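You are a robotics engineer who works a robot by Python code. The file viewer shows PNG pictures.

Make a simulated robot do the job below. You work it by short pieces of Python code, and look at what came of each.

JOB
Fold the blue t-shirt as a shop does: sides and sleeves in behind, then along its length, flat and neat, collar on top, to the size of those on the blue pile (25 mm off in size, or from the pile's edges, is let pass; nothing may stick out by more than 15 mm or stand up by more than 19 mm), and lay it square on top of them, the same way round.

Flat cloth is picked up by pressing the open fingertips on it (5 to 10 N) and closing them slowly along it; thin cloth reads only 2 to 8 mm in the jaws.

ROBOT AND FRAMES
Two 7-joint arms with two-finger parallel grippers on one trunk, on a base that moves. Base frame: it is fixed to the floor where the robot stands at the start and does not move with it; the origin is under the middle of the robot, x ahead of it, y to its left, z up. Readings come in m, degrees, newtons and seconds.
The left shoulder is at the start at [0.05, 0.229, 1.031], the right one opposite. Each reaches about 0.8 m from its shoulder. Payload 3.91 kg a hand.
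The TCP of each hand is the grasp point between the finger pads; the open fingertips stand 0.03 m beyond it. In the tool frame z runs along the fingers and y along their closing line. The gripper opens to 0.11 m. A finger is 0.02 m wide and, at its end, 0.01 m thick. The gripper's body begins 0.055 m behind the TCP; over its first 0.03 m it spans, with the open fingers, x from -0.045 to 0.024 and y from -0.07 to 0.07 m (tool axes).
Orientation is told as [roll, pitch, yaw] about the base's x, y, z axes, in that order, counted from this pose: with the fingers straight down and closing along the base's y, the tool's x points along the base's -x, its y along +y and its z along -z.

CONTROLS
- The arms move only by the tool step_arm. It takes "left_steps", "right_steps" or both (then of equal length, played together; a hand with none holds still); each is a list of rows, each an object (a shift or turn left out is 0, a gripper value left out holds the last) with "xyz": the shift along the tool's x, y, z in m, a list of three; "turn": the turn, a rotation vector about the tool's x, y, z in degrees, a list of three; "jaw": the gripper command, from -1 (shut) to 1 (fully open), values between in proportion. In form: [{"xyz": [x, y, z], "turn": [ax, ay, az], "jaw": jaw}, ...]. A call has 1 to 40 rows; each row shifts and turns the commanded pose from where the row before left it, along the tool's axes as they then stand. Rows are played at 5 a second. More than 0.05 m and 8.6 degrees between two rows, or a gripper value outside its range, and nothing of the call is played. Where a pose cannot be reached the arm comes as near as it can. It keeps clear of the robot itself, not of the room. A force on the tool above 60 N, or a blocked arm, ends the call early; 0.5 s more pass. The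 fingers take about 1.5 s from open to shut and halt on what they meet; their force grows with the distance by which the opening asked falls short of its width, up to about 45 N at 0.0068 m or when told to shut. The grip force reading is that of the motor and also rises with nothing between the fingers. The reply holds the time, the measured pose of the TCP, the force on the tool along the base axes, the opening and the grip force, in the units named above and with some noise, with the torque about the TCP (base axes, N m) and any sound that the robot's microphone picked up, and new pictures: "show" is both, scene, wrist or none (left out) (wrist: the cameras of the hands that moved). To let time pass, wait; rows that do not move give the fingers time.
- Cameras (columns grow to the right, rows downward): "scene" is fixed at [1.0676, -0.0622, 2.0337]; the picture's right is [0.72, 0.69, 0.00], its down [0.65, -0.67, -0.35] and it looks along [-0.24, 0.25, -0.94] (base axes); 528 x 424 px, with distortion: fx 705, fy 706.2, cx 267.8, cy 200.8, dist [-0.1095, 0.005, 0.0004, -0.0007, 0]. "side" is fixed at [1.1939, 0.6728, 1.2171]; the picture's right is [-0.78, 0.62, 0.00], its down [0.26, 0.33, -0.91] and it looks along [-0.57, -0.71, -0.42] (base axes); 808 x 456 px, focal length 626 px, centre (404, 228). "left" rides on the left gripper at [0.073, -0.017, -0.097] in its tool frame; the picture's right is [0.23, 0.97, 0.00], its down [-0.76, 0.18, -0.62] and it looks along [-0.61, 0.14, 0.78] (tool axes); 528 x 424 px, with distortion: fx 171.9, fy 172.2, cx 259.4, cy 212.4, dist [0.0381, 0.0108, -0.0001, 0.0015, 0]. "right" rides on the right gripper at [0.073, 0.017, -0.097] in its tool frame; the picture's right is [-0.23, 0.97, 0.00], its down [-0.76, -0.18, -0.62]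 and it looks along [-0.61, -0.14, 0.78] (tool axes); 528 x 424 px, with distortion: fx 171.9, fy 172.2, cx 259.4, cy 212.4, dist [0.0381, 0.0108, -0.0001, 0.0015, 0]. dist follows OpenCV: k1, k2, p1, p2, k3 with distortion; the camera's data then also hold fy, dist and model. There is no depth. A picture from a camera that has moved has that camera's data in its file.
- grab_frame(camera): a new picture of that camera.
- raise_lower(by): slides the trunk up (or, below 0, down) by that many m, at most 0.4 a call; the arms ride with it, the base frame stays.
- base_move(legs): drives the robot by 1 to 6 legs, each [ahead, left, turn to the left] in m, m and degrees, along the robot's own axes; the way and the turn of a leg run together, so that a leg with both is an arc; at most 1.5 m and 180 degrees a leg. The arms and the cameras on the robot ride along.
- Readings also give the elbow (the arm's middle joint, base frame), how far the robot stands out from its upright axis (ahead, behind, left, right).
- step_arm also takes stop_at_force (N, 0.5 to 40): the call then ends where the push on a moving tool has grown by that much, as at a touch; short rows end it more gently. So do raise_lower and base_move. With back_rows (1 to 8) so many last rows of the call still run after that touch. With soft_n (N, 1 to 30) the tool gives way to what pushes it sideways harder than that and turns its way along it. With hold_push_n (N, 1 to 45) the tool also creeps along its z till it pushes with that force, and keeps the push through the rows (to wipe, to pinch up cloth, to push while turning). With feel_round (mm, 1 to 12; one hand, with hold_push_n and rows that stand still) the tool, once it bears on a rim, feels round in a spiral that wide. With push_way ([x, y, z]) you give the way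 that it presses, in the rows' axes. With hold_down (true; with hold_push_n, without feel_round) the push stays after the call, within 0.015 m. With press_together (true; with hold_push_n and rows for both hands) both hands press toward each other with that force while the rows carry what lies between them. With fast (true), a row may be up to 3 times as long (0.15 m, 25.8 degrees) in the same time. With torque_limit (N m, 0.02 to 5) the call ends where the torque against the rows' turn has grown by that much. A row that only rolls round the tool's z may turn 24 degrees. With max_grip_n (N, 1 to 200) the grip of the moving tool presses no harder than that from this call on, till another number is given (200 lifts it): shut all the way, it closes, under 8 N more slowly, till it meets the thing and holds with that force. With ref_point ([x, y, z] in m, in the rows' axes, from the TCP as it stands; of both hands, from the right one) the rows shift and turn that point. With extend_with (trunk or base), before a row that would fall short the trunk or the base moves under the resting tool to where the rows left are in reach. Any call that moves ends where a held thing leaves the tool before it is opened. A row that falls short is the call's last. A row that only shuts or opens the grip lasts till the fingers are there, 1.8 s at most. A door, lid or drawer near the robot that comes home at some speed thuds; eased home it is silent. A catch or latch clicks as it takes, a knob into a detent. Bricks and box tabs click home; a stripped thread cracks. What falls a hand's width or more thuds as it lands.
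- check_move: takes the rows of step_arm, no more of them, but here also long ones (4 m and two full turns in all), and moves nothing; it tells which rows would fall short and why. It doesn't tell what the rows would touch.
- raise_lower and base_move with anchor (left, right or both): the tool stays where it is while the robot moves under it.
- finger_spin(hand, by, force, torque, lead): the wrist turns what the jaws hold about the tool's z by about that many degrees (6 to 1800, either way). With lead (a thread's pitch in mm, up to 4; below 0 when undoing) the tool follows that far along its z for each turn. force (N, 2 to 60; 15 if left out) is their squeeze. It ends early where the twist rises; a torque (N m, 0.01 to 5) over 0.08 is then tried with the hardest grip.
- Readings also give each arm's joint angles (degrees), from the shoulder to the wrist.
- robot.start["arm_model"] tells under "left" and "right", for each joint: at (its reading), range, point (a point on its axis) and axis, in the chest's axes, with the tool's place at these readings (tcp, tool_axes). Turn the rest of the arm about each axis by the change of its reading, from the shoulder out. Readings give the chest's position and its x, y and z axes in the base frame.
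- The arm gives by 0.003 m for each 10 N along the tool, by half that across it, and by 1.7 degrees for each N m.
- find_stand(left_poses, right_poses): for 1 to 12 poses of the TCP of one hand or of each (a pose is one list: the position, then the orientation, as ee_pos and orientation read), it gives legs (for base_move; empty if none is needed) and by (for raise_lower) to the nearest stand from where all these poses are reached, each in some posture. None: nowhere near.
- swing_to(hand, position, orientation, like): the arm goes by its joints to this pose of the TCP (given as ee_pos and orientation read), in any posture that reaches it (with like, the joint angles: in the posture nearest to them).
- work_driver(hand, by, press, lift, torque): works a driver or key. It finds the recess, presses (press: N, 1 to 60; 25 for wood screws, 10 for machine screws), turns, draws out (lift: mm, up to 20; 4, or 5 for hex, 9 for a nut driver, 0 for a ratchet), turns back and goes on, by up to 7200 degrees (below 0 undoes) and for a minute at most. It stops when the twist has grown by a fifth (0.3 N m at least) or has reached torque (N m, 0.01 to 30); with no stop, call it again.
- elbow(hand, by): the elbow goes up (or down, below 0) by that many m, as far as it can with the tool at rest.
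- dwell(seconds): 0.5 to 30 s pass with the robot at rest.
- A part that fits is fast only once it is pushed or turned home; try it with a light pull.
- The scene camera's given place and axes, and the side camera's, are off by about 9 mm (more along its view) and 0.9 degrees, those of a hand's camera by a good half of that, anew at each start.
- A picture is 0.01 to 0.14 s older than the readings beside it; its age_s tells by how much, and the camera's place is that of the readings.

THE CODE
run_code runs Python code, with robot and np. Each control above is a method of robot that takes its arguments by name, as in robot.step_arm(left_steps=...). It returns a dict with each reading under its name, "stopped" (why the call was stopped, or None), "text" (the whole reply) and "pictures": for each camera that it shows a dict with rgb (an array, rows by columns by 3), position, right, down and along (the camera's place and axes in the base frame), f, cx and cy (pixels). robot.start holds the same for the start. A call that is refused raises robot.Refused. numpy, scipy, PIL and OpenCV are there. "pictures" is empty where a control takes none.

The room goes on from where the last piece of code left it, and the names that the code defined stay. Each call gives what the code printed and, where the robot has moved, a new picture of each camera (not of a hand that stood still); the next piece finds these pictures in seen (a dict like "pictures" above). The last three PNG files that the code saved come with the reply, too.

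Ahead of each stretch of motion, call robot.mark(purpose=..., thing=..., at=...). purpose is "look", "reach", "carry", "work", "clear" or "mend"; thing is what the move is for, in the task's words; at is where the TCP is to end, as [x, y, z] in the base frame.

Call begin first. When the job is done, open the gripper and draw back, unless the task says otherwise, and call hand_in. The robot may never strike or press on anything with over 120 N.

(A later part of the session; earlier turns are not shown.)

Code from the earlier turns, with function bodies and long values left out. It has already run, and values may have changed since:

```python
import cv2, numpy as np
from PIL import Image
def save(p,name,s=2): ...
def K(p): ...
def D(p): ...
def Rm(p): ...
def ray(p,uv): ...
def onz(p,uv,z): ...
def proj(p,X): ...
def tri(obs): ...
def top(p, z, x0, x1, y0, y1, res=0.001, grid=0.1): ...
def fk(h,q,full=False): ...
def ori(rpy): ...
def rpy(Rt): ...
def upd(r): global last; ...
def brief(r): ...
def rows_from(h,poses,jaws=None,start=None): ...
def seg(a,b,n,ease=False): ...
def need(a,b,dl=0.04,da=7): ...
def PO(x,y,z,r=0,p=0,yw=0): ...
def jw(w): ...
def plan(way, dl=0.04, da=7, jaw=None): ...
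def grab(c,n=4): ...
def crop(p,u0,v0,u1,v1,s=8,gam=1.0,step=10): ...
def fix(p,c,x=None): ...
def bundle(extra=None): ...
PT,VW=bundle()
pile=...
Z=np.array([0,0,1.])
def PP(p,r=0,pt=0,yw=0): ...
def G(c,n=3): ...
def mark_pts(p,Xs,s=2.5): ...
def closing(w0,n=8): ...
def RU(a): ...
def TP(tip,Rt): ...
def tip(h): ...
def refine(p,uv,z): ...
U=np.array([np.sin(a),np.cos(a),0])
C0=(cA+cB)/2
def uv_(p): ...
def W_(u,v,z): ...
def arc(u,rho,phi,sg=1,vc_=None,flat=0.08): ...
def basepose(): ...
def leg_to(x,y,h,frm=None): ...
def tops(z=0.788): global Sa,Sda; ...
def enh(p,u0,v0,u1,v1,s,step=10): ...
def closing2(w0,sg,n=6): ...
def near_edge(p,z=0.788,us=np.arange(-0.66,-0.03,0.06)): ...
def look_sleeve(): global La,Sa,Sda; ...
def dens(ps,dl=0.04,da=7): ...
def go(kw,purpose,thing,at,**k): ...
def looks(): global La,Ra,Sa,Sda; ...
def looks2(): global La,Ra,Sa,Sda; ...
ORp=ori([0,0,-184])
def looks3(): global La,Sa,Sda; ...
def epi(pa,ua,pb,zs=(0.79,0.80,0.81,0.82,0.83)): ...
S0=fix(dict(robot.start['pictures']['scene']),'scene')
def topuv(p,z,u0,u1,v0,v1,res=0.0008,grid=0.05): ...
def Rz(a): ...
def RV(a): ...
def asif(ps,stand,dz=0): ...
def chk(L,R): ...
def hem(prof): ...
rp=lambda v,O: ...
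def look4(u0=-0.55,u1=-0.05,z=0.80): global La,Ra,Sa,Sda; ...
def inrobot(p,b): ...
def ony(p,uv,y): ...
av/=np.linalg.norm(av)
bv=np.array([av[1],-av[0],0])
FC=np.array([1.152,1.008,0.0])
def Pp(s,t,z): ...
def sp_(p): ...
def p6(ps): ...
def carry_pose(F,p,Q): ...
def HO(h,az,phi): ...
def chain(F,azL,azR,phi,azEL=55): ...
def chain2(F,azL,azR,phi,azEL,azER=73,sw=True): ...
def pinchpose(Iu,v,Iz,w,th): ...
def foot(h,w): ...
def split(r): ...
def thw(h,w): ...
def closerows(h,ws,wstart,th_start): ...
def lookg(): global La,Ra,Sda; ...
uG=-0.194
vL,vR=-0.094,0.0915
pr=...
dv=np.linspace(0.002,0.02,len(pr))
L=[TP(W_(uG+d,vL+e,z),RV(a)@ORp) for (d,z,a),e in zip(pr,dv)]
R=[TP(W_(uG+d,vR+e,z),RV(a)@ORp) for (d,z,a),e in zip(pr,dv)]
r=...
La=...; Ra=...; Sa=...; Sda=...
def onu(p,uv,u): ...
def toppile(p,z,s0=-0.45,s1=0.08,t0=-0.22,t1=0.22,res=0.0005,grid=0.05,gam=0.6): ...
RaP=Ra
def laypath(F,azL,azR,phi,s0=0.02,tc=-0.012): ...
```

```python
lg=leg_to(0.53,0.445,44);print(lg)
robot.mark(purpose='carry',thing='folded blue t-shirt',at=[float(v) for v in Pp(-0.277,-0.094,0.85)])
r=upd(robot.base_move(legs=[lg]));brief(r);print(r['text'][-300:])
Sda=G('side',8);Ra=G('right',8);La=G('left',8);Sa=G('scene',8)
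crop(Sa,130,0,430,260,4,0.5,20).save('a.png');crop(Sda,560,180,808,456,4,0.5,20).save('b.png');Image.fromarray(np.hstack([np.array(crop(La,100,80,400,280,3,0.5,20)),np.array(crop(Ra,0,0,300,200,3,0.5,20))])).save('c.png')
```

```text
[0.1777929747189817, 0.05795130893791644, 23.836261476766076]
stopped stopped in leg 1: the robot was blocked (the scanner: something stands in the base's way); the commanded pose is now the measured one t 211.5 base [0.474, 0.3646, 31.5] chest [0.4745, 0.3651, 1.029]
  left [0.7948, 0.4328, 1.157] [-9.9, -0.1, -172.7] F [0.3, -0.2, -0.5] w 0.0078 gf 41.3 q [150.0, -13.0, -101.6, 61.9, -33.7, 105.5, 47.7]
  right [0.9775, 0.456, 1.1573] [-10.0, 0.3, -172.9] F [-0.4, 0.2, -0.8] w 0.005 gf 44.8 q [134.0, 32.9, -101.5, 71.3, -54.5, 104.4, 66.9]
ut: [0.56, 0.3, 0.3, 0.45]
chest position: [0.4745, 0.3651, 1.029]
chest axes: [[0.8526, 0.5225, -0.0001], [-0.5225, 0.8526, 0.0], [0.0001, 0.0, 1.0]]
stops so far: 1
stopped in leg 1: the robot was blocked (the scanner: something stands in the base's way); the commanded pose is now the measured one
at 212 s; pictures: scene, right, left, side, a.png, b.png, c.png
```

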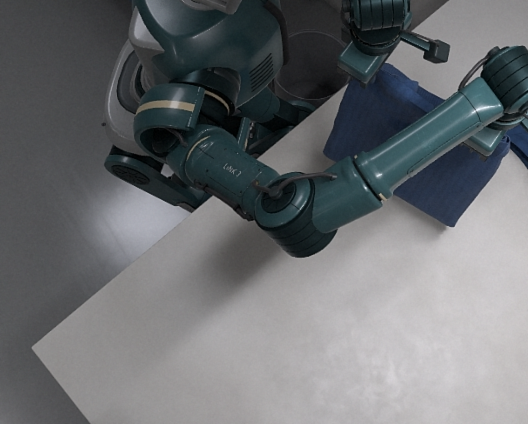

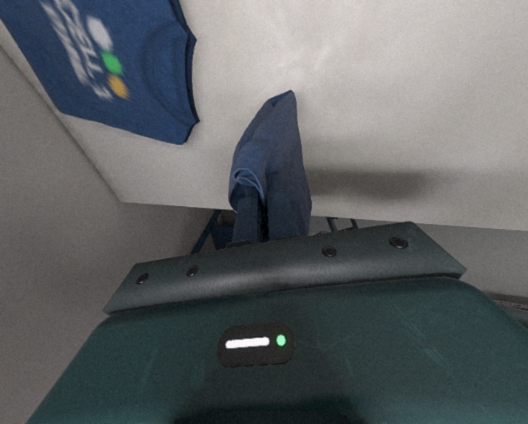

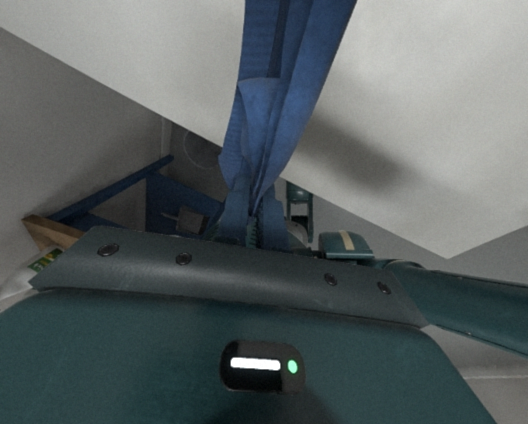

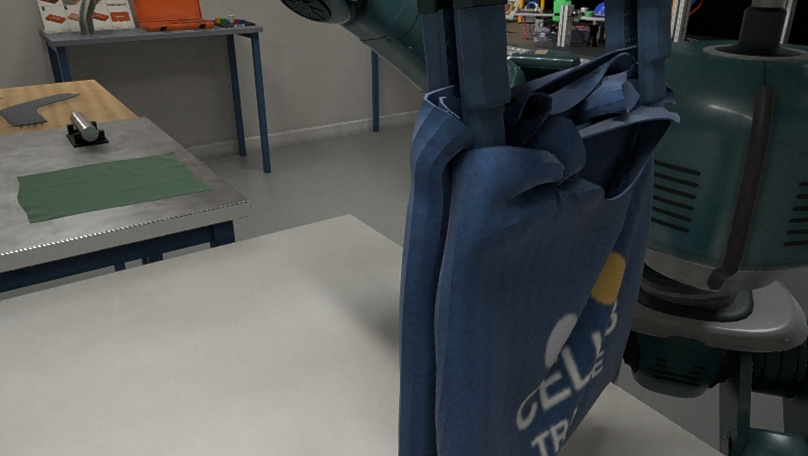

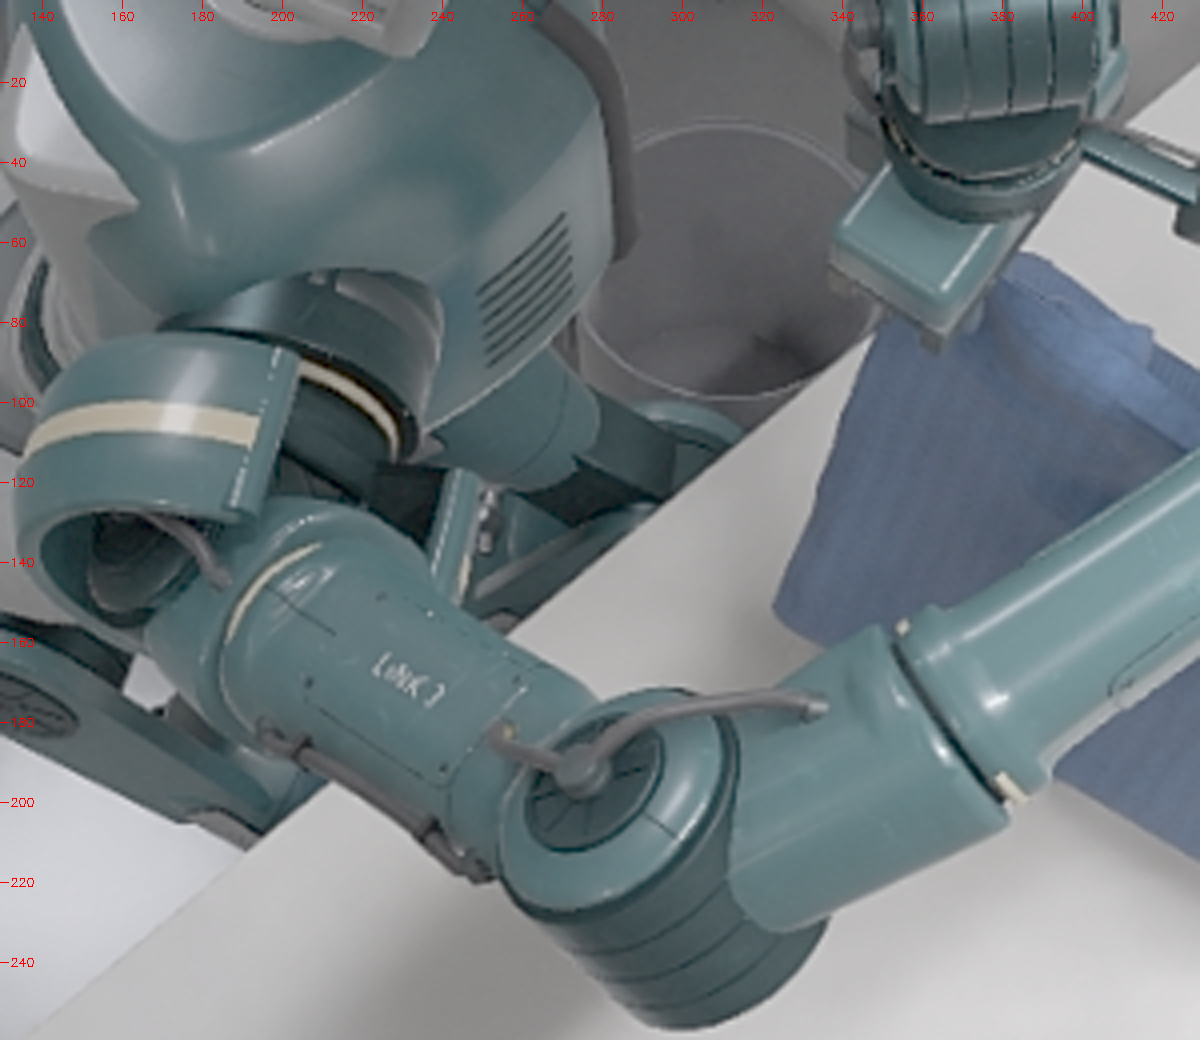

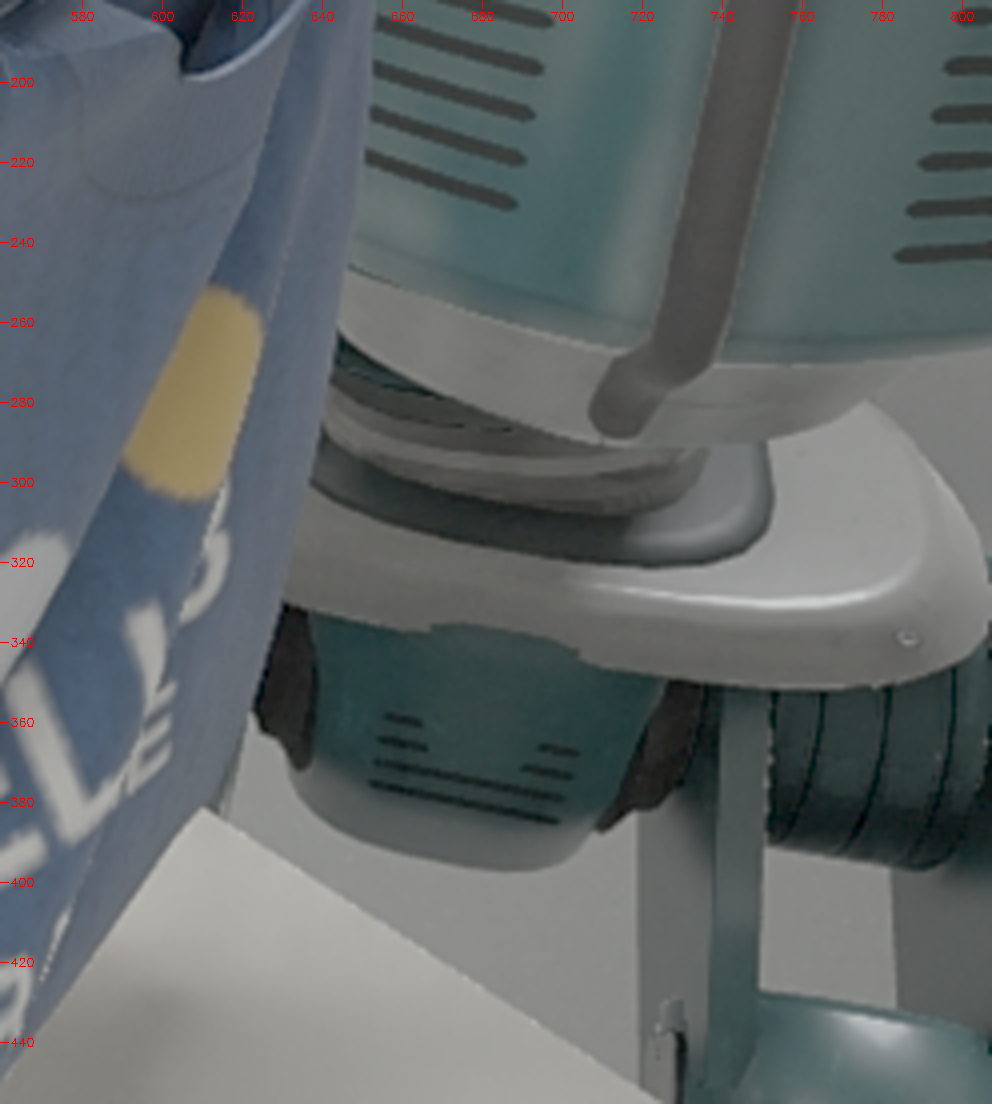

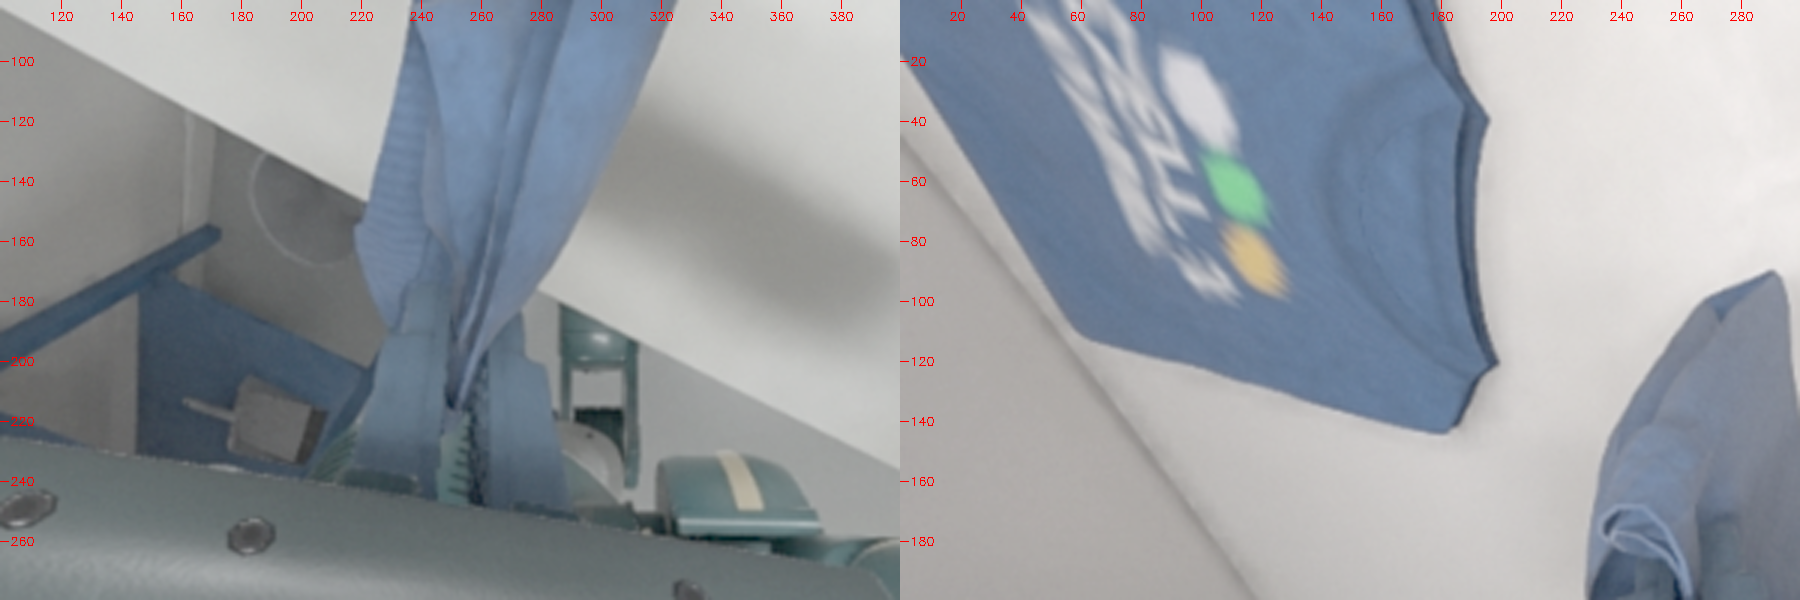

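```python
import time
def stand_from(rr):
    b=basepose().copy()
    for lg in rr['legs'] or []:
        t=lg[2];m=np.radians(b[2]+t/2);k=np.sinc(np.radians(t)/2/np.pi)
        b[:2]+=k*np.array([lg[0]*np.cos(m)-lg[1]*np.sin(m),lg[0]*np.sin(m)+lg[1]*np.cos(m)]);b[2]+=t
    return b
def stretched(S,h,az,reach=0.80,z=1.03):
    sh=np.array([S[0],S[1],z])+Rz(S[2])@np.array([0.05,0.229 if h=='left' else -0.229,0])
    d=Rz(S[2]+az)@np.array([1.,0,0])
    return TP(sh+d*reach,HO(h,S[2]+az,88))
def probe(S,reach=0.80):
    Lp=[stretched(S,'left',a,reach) for a in(-10,50,110)];Rp=[stretched(S,'right',a,reach) for a in(10,-50,-110)]
    t=time.time();rr=robot.find_stand(left_poses=p6(Lp),right_poses=p6(Rp))
    return rr,time.time()-t
for S in [tuple(basepose()),(0.40,0.30,30),(0.55,0.365,31.5),(0.55,0.375,0)]:
    rr,t=probe(S);print(np.round(S,3),rr['text'].replace('\n',' '),None if rr['legs'] is None else stand_from(rr).round(3),round(t,1))
```

```text
[ 0.474  0.365 31.501] legs: [] by: 0.0 [ 0.474  0.365 31.501] 0.2
[ 0.4  0.3 30. ] legs: None by: None None 0.1
[ 0.55   0.365 31.5  ] legs: None by: None None 0.1
[0.55  0.375 0.   ] legs: None by: None None 0.1
at 212 s; pictures: scene, side
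```

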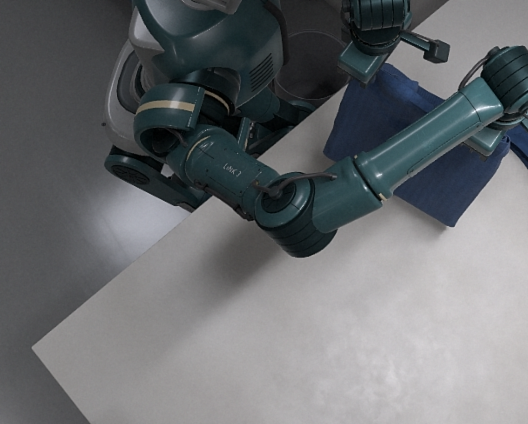

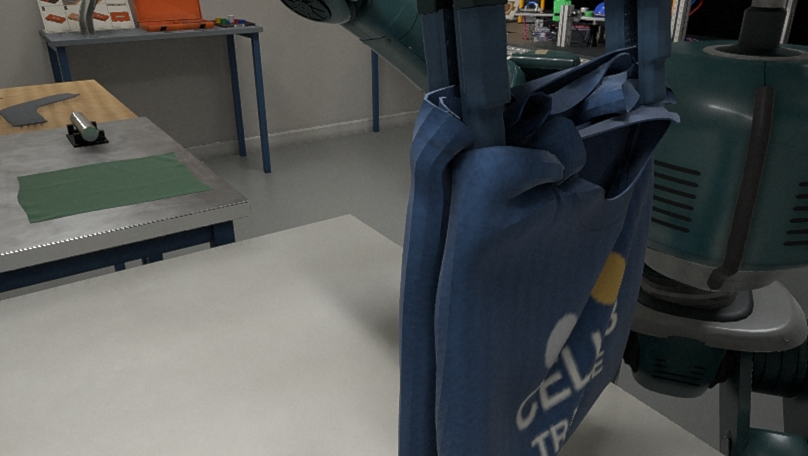

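```python
found={}
t=time.time()
for hd in (0,30,60,90):
    for x in np.arange(0.33,0.66,0.04):
        for y in np.arange(0.22,0.60,0.04):
            rr,_=probe((x,y,hd),0.745)
            if rr['legs'] is not None:
                s=stand_from(rr);found.setdefault(round(s[2]),set()).add((round(float(s[0]),3),round(float(s[1]),3),rr['by']))
        if time.time()-t>100: break
print(time.time()-t)
for k in sorted(found): print(k,sorted(found[k]))
```

```text
56.016101360321045
2 [(0.347, 0.287, 0.0), (0.386, 0.223, 0.0), (0.411, 0.326, 0.0), (0.45, 0.262, 0.0), (0.474, 0.365, 0.0), (0.489, 0.198, 0.0), (0.514, 0.301, 0.0)]
17 [(0.411, 0.326, 0.0), (0.474, 0.365, 0.0)]
32 [(0.307, 0.351, 0.0), (0.347, 0.287, 0.0), (0.386, 0.223, 0.0), (0.411, 0.326, 0.0), (0.45, 0.262, 0.0), (0.474, 0.365, 0.0)]
62 [(0.307, 0.351, 0.0), (0.347, 0.287, 0.0), (0.386, 0.223, 0.0), (0.411, 0.326, 0.0)]
92 [(0.307, 0.351, 0.0), (0.347, 0.287, 0.0), (0.411, 0.326, 0.0), (0.45, 0.262, 0.0)]
at 212 s; pictures: scene, side
```

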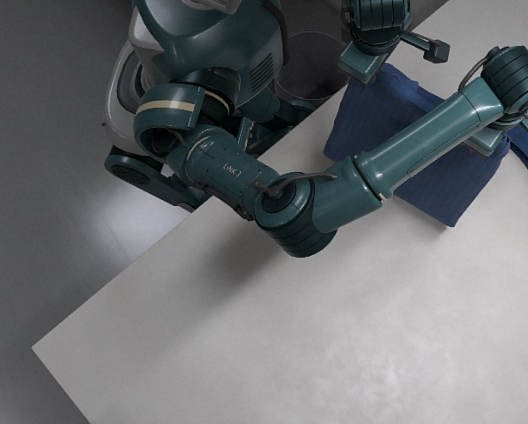

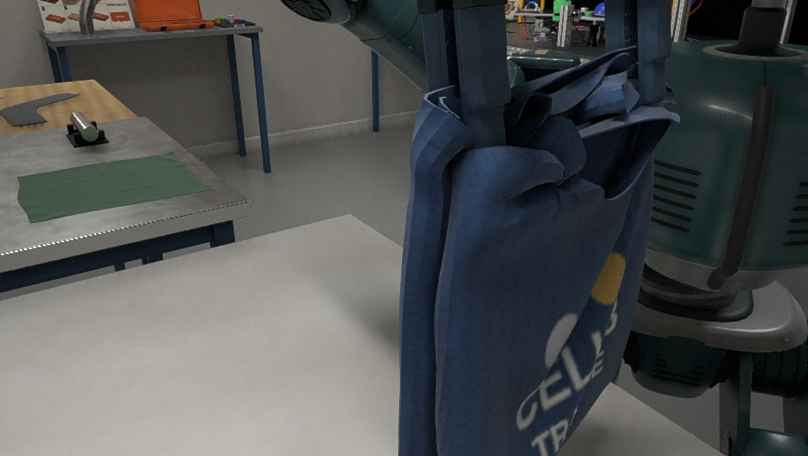

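```python
RaQ=G('right',16)
a=np.array(toppile(RaQ,0.809,res=0.0006));b=np.array(toppile(RaP,0.809,res=0.0006))
Image.fromarray(np.hstack([a,b])).save('a.png')
crop(RaQ,0,0,220,160,6,0.55,10).save('b.png');crop(RaP,0,0,170,170,6,0.55,10).save('c.png')
```

```text
at 212 s; pictures: a.png, b.png, c.png
```

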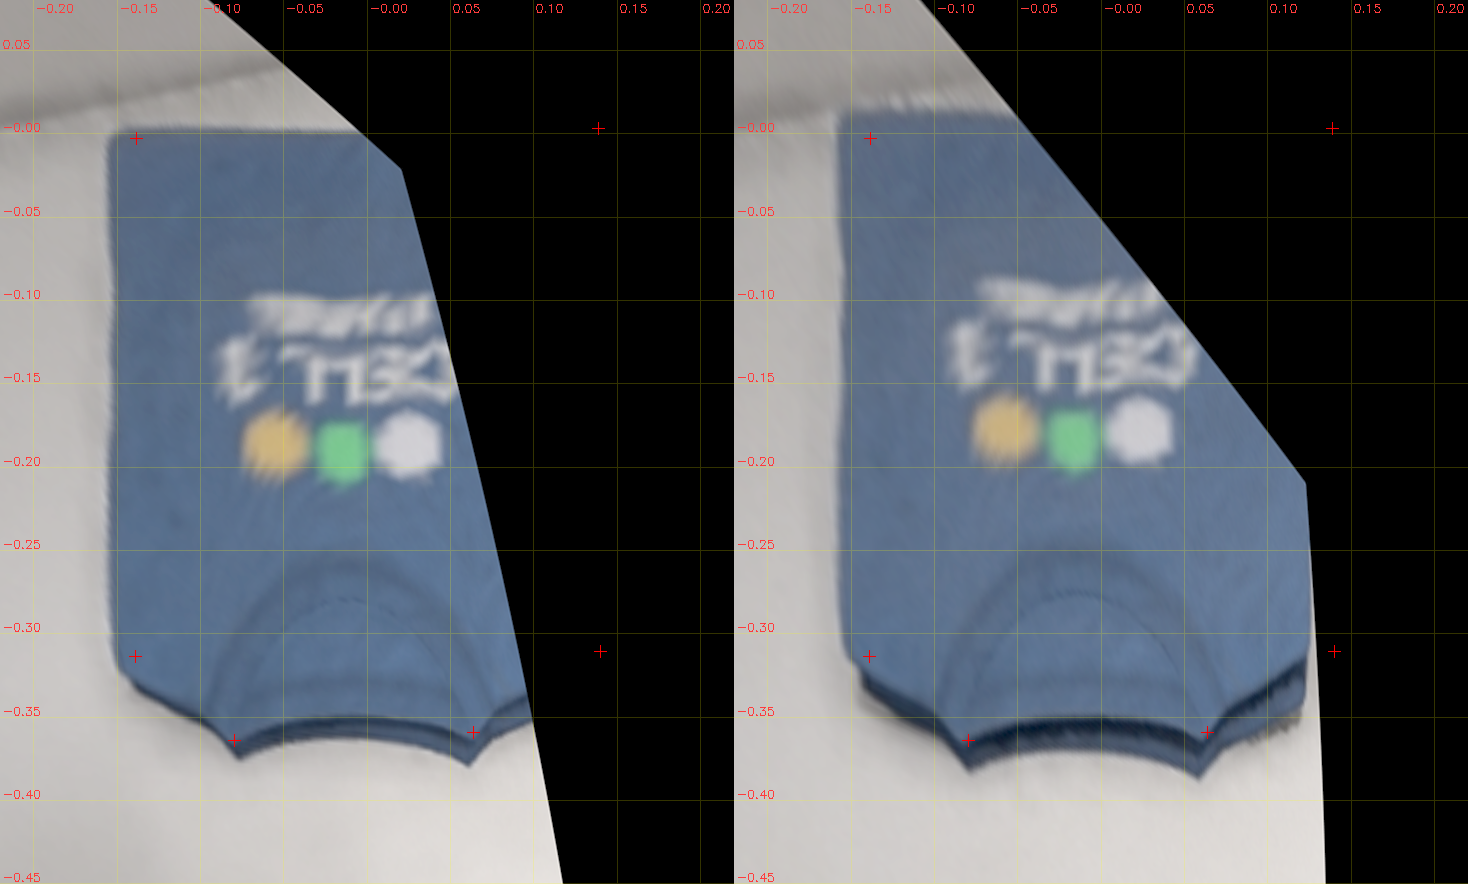

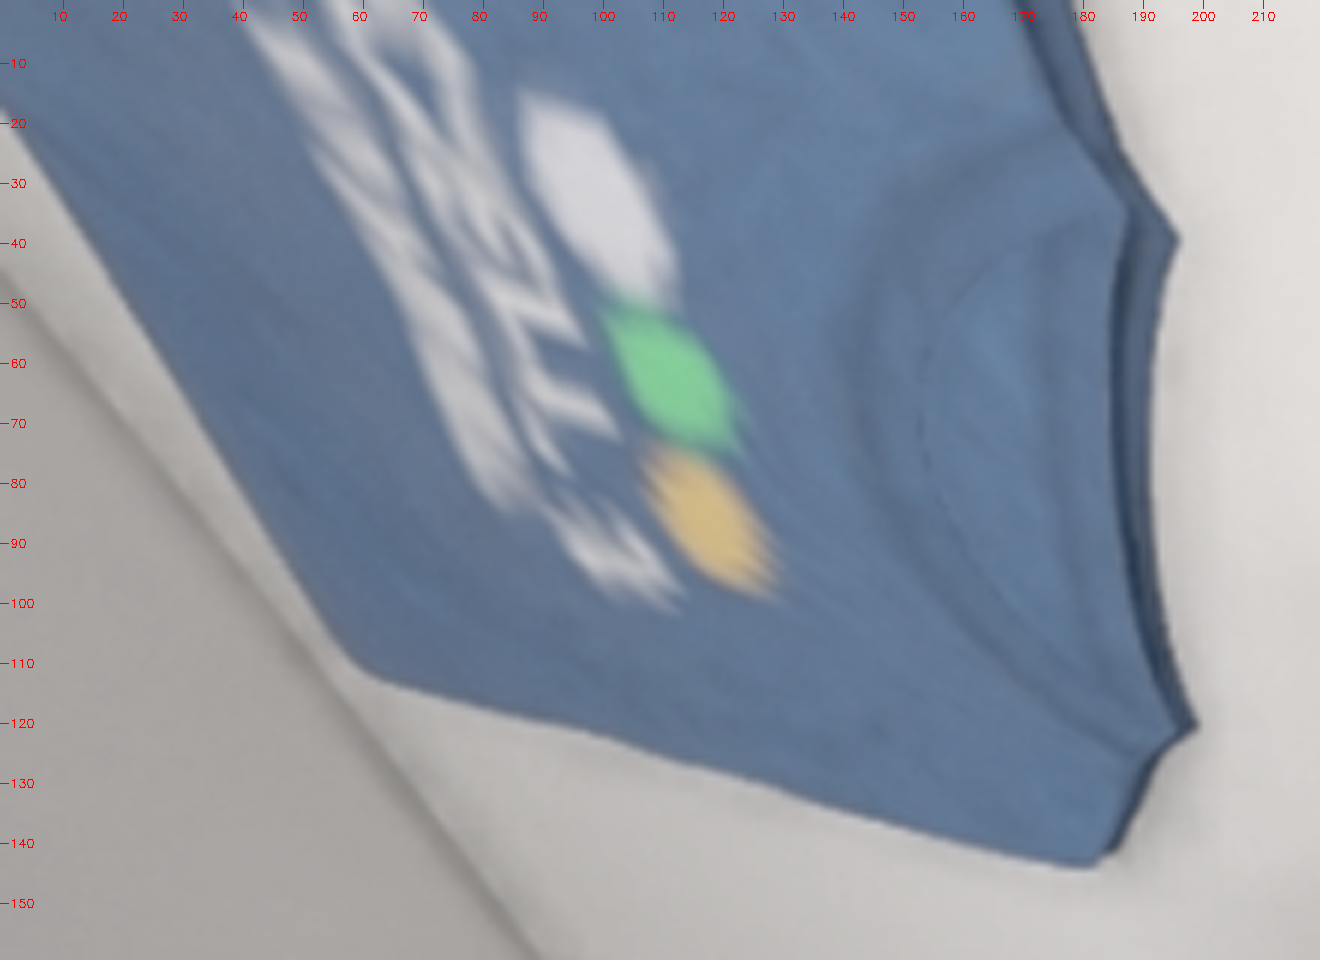

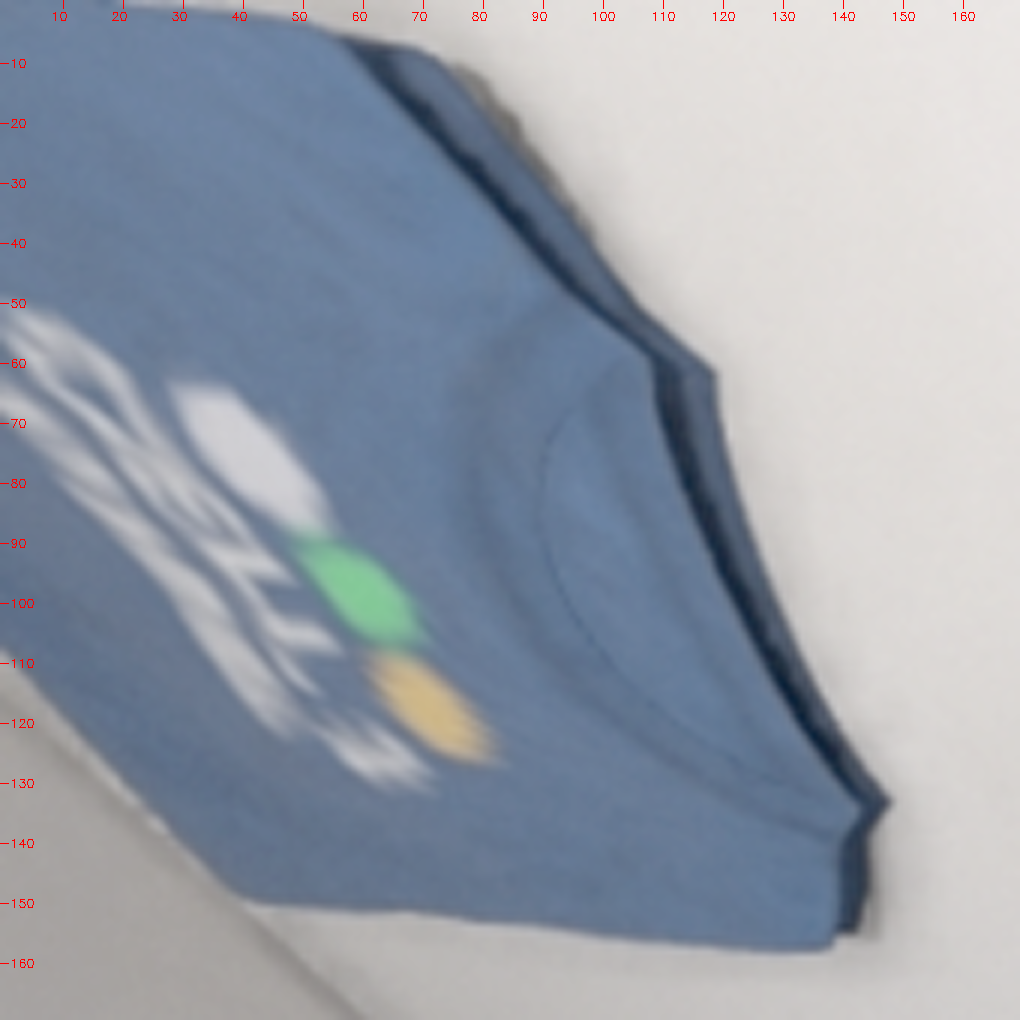

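```python
def blob(p,uv,col,r=16):
    im=np.asarray(p['rgb']).astype(float);x0,y0=int(uv[0]),int(uv[1]);ys,xs=np.mgrid[max(0,y0-r):y0+r,max(0,x0-r):x0+r];c=im[ys,xs]
    m={'o':c[...,0]-c[...,2]+25,'g':c[...,1]-np.maximum(c[...,0],c[...,2])+8}[col];m=np.clip(m,0,None);m=m>m.max()*0.45
    return (xs[m].mean(),ys[m].mean())
for col,a_,b_ in(('o',(117,87),(71,117)),('g',(111,62),(60,98))):
    qa,qb=blob(RaQ,a_,col),blob(RaP,b_,col);X,e=tri([(RaQ,qa),(RaP,qb)]);print(col,np.round(qa,1),np.round(qb,1),sp_(X),e)
for nm,a_,b_ in(('far tip top',(187.5,35),(108.5,59)),('far tip low',(196,39),(119,61.5)),('near tip low',(199,120.5),(148,133)),('near tip top',(195.5,121),(143,134)),('near fold corner',(60,111),(40,149))):
    X,e=tri([(RaQ,a_),(RaP,b_)]);print(nm,sp_(X),e)
print({k:sp_(v) for k,v in PT.items() if k.startswith('p_')})
print(sp_(np.array(RaQ['position'])),sp_(np.array(RaP['position'])))
a=np.array(toppile(S0,0.809,-0.42,-0.2,-0.2,0.0,res=0.0003,grid=0.02));Image.fromarray(a).save('a.png')
```

```text
o [117.4  86.2] [ 71.  117.5] [-0.2014 -0.0503  0.8268] [0.0012, 0.0012]
g [111.4  62.6] [59.7 98.3] [-0.2031 -0.012   0.8235] [0.001, 0.001]
far tip top [-0.3602  0.062   0.8024] [0.0007, 0.0007]
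far tip low [-0.3699  0.0595  0.7879] [0.0012, 0.0012]
near tip low [-0.3657 -0.0845  0.7893] [0.0009, 0.0009]
near tip top [-0.3647 -0.0821  0.807 ] [0.0011, 0.0011]
near fold corner [-0.0297 -0.1436  0.8301] [0.0012, 0.0012]
{'p_col': array([-0.3572, -0.0741,  0.8001]), 'p_colLow': array([-0.359 , -0.076 ,  0.7816]), 'p_sh': array([-0.3138, -0.1394,  0.8081]), 'p_shLow': array([-0.3121, -0.1397,  0.7872]), 'p_f': array([-0.0031, -0.1383,  0.8097]), 'p_or': array([-0.1847, -0.0406,  0.8111])}
[-0.5798  0.0726  1.2515] [-0.7672  0.0652  1.2517]
at 212 s; pictures: a.png
```

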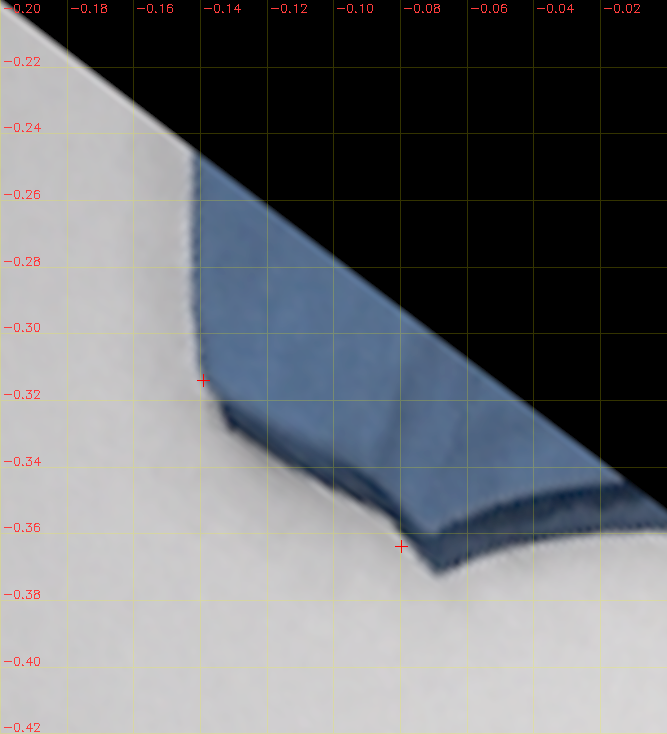

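```python
def shoulder(F,h): return np.array([F[0],F[1],0])+Rz(F[2])@np.array([0.05,0.229 if h=='left' else -0.229,0])
TH={'left':-0.0955,'right':0.0895}
def azto(F,h,s):
    d=Pp(s,TH[h],0)-shoulder(F,h);return np.degrees(np.arctan2(d[1],d[0])),np.hypot(d[0],d[1])
def laypath2(F,dz,s0,azEL,daz=4,phi=86,end=True):
    out={}
    for h,azE in (('left',azEL),('right',73)):
        t=TH[h];az=azto(F,h,s0)[0]+daz
        b=[TP(Pp(-0.17,t-0.08,1.19),HO(h,(az+112)/2-12,48)),TP(Pp(s0,t,1.13),HO(h,az,phi)),TP(Pp(s0,t,1.085),HO(h,az,phi)),TP(Pp(-0.13,t,0.975),HO(h,(az+azE)/2,72))]
        if end: b+=[TP(Pp(-0.277,t,0.835),HO(h,azE,42))]
        out[h]=asif(b,F,dz)
    return out
for F in [(0.456,0.498,49),(0.458,0.495,47),(0.455,0.50,51)]:
    print(F,azto(F,'left',-0.005),azto(F,'right',-0.005))
    for dz,s0,e in [(0.10,-0.005,45),(0.10,-0.015,55),(0.07,-0.015,50)]:
        o=laypath2(F,dz,s0,e);t=chk(o['left'],o['right'])
        print('  ',dz,s0,e,'|',' / '.join(x[:135] for x in t.split('\n')))
```

```text
(0.456, 0.498, 49) (np.float64(24.902771379063186), np.float64(0.8193850725417179)) (np.float64(45.8419156197117), np.float64(0.8247335510175696))
   0.1 -0.005 45 | left hand would fall short: row 5 (row 5: joint 2 at its end (1 is at the shoulder); short by 0.021 m and 3.0 degrees; no clear posture
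   0.1 -0.015 55 | left hand would fall short: row 5 (row 5: joint 2 at its end (1 is at the shoulder); short by 0.079 m and 13.0 degrees; no clear postur
   0.07 -0.015 50 | left hand would fall short: row 5 (row 5: joint 2 at its end (1 is at the shoulder); short by 0.043 m and 7.0 degrees; no clear posture
(0.458, 0.495, 47) (np.float64(25.04642789248989), np.float64(0.8107996969475569)) (np.float64(46.22482140560692), np.float64(0.8334329554701921))
   0.1 -0.005 45 | right hand would fall short: row 2, 3 (row 2: the arm is stretched; short by 0.008 m and 2.0 degrees; another posture of the arm reache
   0.1 -0.015 55 | left hand would fall short: row 5 (row 5: joint 2 at its end (1 is at the shoulder); short by 0.045 m and 8.0 degrees; no clear posture
   0.07 -0.015 50 | left hand would fall short: row 5 (row 5: joint 2 at its end (1 is at the shoulder); short by 0.008 m and 1.0 degrees; the last pose is
(0.455, 0.5, 51) (np.float64(24.87332562536458), np.float64(0.827428858183358)) (np.float64(45.530856592995136), np.float64(0.816161760935137))
   0.1 -0.005 45 | left hand would fall short: row 5 (row 5: joint 2 at its end (1 is at the shoulder); short by 0.056 m and 9.0 degrees; no clear posture
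   0.1 -0.015 55 | left hand would fall short: row 5 (row 5: joint 2, 5 at its end (1 is at the shoulder); short by 0.115 m and 19.0 degrees; no clear pos
   0.07 -0.015 50 | left hand would fall short: row 1, 5 (row 1: the arm would meet the robot's body; short by 0.171 m and 42.0 degrees; no clear posture r
at 212 s; pictures: scene, side
```

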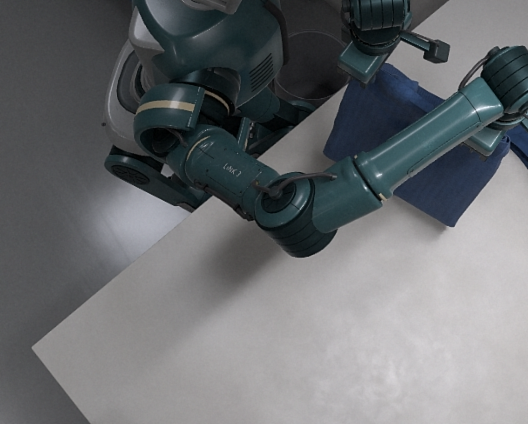

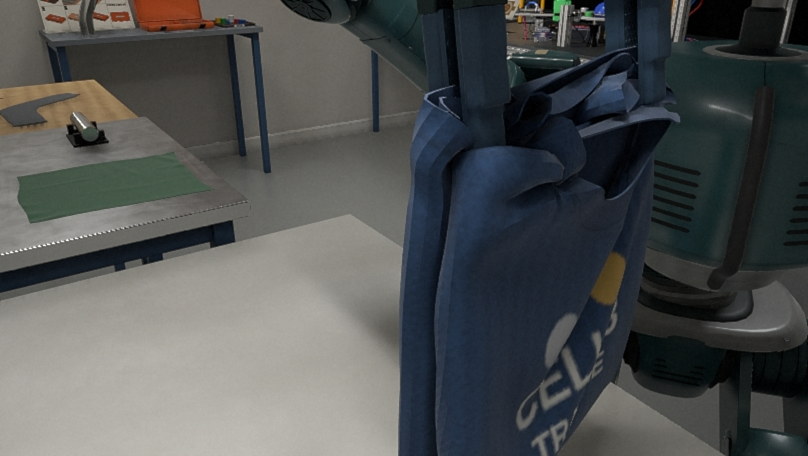

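```python
robot.mark(purpose='carry',thing='folded blue t-shirt',at=[float(v) for v in Pp(-0.277,-0.094,0.85)])
r=upd(robot.raise_lower(by=0.10));brief(r)
mid=(0.452,0.43,42);F=(0.456,0.498,49)
legs=[leg_to(*mid),leg_to(*F,frm=mid)];print(legs)
r=upd(robot.base_move(legs=legs));brief(r);print(r['text'][-200:])
Sda=G('side',6);Ra=G('right',8);La=G('left',8);Sa=G('scene',8)
crop(Sa,150,0,450,220,4,0.5,20).save('a.png')
```

```text
stopped None t 213.3 base [0.474, 0.3646, 31.5] chest [0.4743, 0.365, 1.1292]
  left [0.7954, 0.4327, 1.2558] [-9.9, -0.2, -172.7] F [0.5, 0.2, -0.6] w 0.0078 gf 40.7 q [149.8, -13.0, -101.5, 62.2, -33.8, 105.3, 47.9]
  right [0.9781, 0.4557, 1.2563] [-10.0, 0.3, -172.9] F [-0.4, 0.1, -0.6] w 0.005 gf 44.8 q [133.9, 33.0, -101.4, 71.4, -54.6, 104.3, 67.0]
[[0.021053306715004085, 0.06551552051128735, 10.498727441133557], [0.05133658926608145, 0.04483670814326184, 7.0]]
stopped stopped in leg 1: the robot was blocked (the scanner: something stands in the base's way); the commanded pose is now the measured one t 216.6 base [0.4679, 0.3894, 36.1] chest [0.4665, 0.3933, 1.1292]
  left [0.7809, 0.4863, 1.2569] [-9.9, -0.1, -168.1] F [0.4, 0.2, -0.6] w 0.0078 gf 42.0 q [149.8, -13.1, -101.4, 61.9, -33.8, 105.5, 47.8]
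  right [0.9609, 0.5239, 1.2572] [-10.0, 0.3, -168.3] F [-0.2, 0.1, -0.9] w 0.005 gf 44.6 q [133.9, 33.0, -101.4, 71.3, -54.5, 104.4, 67.0]
0001], [-0.5887, 0.8083, 0.0], [0.0001, 0.0, 1.0]]
stops so far: 2
stopped in leg 1: the robot was blocked (the scanner: something stands in the base's way); the commanded pose is now the measured one
at 217 s; pictures: scene, right, left, side, a.png
```

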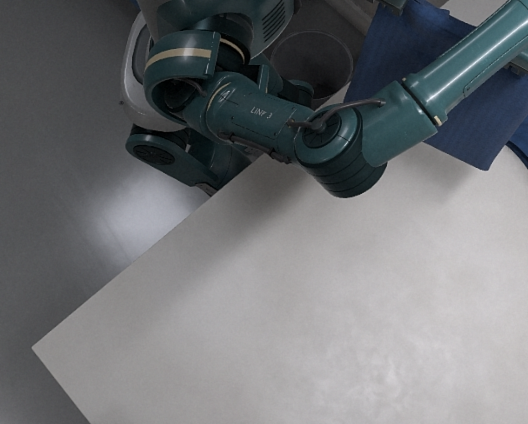

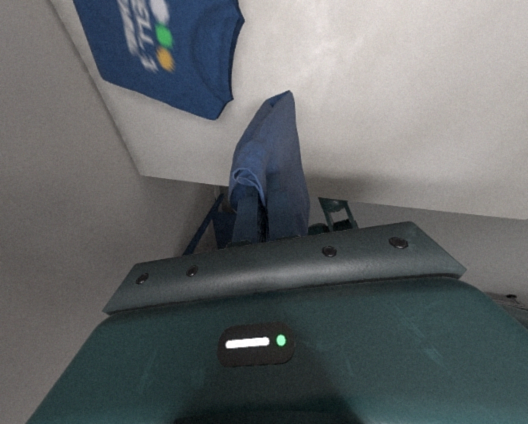

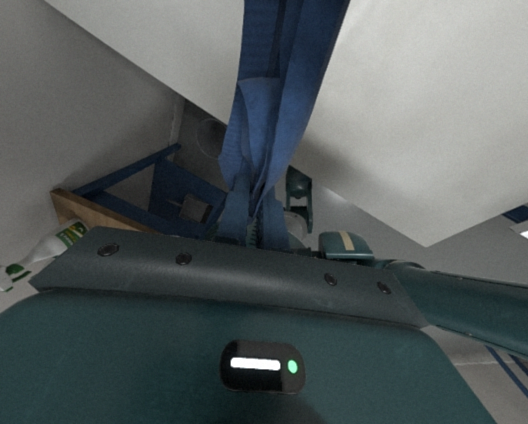

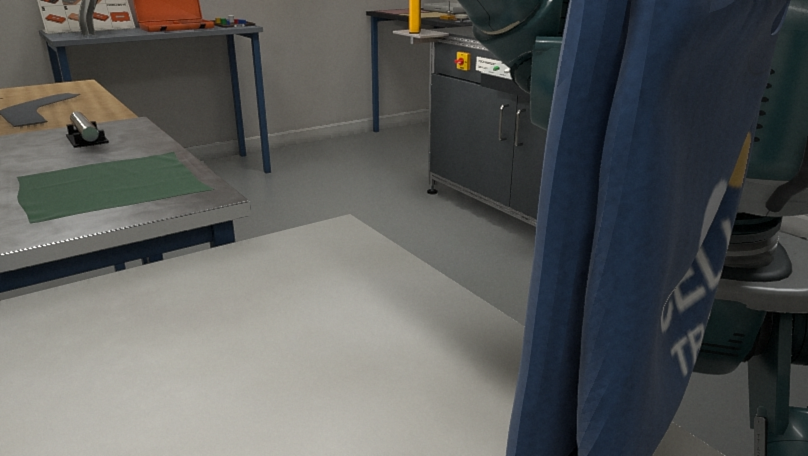

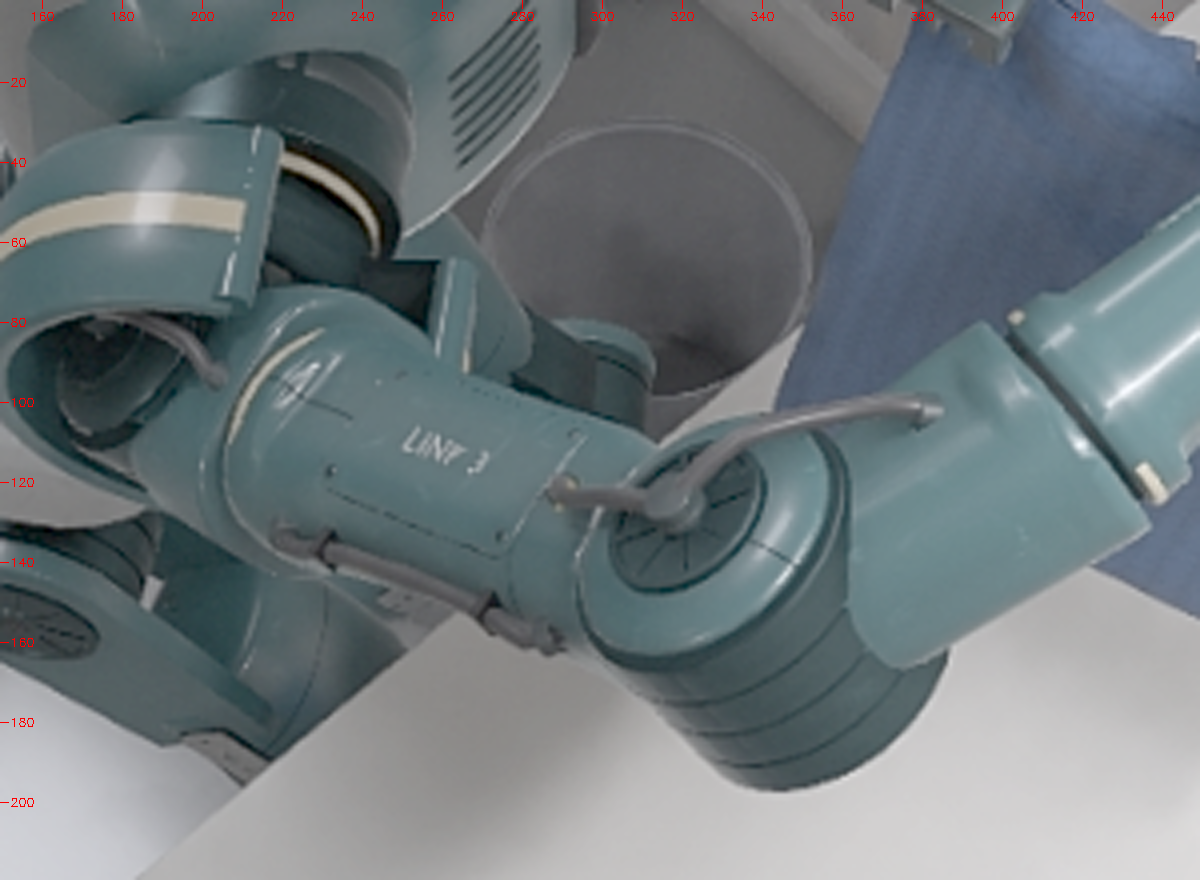

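```python
def scan(hds,xr,yr,reach=0.745,tmax=110):
    found={};t=time.time()
    for hd in hds:
        for x in xr:
            for y in yr:
                Lp=[stretched((x,y,hd),'left',a,reach,1.13) for a in(-10,50,110)];Rp=[stretched((x,y,hd),'right',a,reach,1.13) for a in(10,-50,-110)]
                rr=robot.find_stand(left_poses=p6(Lp),right_poses=p6(Rp))
                if rr['legs'] is not None:
                    s=stand_from(rr);found.setdefault(round(s[2]),set()).add((round(float(s[0]),3),round(float(s[1]),3),rr['by']))
            if time.time()-t>tmax: print('cut',hd,x);return found
    return found
b=basepose();print(b)
grid=[b[:2]+Rz(b[2])[:2,:2]@np.array([i,j])*0.075 for i in range(-5,5) for j in range(-4,6)]
grid=[g for g in grid if 0.1<g[0]<0.62 and 0.24<g[1]<0.60];print(len(grid))
res={};t=time.time()
for hd in b[2]+np.array([-60,-30,0,30,60]):
    for g in grid:
        S=(g[0],g[1],hd)
        Lp=[stretched(S,'left',a,0.79,1.13) for a in(-10,50,110)];Rp=[stretched(S,'right',a,0.79,1.13) for a in(10,-50,-110)]
        rr=robot.find_stand(left_poses=p6(Lp),right_poses=p6(Rp))
        ok=rr['legs'] is not None and np.linalg.norm(stand_from(rr)[:2]-g)<0.01 and abs(stand_from(rr)[2]-hd)<2
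        res[(round(g[0],3),round(g[1],3),round(hd))]=ok
print(time.time()-t)
for g in sorted(grid,key=lambda g:g[1]):
    print(np.round(g,3),'edge %.3f bin %.3f'%(0.618+0.067*(g[1]+0.219)-g[0],np.hypot(g[0]-0.40,g[1]-0.805)),[('Y' if res[(round(g[0],3),round(g[1],3),round(hd))] else '.') for hd in b[2]+np.array([-60,-30,0,30,60])])
```

```text
[ 0.4665      0.3933     36.06655099]
33
24.528555154800415
[0.389 0.244] edge 0.260 bin 0.561 ['Y', 'Y', 'Y', 'Y', 'Y']
[0.285 0.261] edge 0.366 bin 0.556 ['Y', 'Y', 'Y', 'Y', 'Y']
[0.555 0.272] edge 0.096 bin 0.555 ['.', '.', '.', '.', '.']
[0.18  0.277] edge 0.471 bin 0.572 ['.', '.', '.', '.', '.']
[0.45  0.289] edge 0.202 bin 0.519 ['Y', 'Y', 'Y', '.', 'Y']
[0.345 0.305] edge 0.308 bin 0.503 ['Y', 'Y', 'Y', 'Y', 'Y']
[0.615 0.316] edge 0.038 bin 0.534 ['.', '.', '.', '.', '.']
[0.24  0.321] edge 0.414 bin 0.509 ['.', '.', '.', '.', '.']
[0.511 0.333] edge 0.144 bin 0.485 ['.', '.', '.', '.', '.']
[0.136 0.338] edge 0.520 bin 0.537 ['.', '.', '.', '.', '.']
[0.406 0.349] edge 0.250 bin 0.456 ['Y', 'Y', 'Y', 'Y', 'Y']
[0.301 0.366] edge 0.356 bin 0.450 ['.', '.', '.', '.', '.']
[0.571 0.377] edge 0.087 bin 0.461 ['.', '.', '.', '.', '.']
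[0.196 0.382] edge 0.462 bin 0.469 ['.', '.', '.', '.', '.']
[0.466 0.393] edge 0.193 bin 0.417 ['.', '.', 'Y', '.', '.']
[0.362 0.41 ] edge 0.298 bin 0.397 ['.', '.', '.', '.', '.']
[0.257 0.426] edge 0.404 bin 0.405 ['.', '.', '.', '.', '.']
[0.527 0.437] edge 0.135 bin 0.389 ['.', '.', '.', '.', '.']
[0.152 0.443] edge 0.510 bin 0.439 ['.', '.', '.', '.', '.']
[0.422 0.454] edge 0.241 bin 0.352 ['.', '.', '.', '.', '.']
[0.318 0.47 ] edge 0.347 bin 0.345 ['.', '.', '.', '.', '.']
[0.588 0.482] edge 0.077 bin 0.374 ['.', '.', '.', '.', '.']
[0.213 0.487] edge 0.453 bin 0.369 ['.', '.', '.', '.', '.']
[0.483 0.498] edge 0.183 bin 0.318 ['.', '.', '.', '.', '.']
[0.108 0.503] edge 0.558 bin 0.420 ['.', '.', '.', '.', '.']
[0.378 0.515] edge 0.289 bin 0.291 ['.', '.', '.', '.', '.']
[0.273 0.531] edge 0.395 bin 0.302 ['.', '.', '.', '.', '.']
[0.544 0.542] edge 0.125 bin 0.299 ['.', '.', '.', '.', '.']
[0.169 0.547] edge 0.501 bin 0.346 ['.', '.', '.', '.', '.']
[0.439 0.559] edge 0.231 bin 0.249 ['.', '.', '.', '.', '.']
[0.334 0.575] edge 0.337 bin 0.239 ['.', '.', '.', '.', '.']
[0.604 0.586] edge 0.068 bin 0.299 ['.', '.', '.', '.', '.']
[0.229 0.592] edge 0.443 bin 0.273 ['.', '.', '.', '.', '.']
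at 217 s; pictures: scene, side
```

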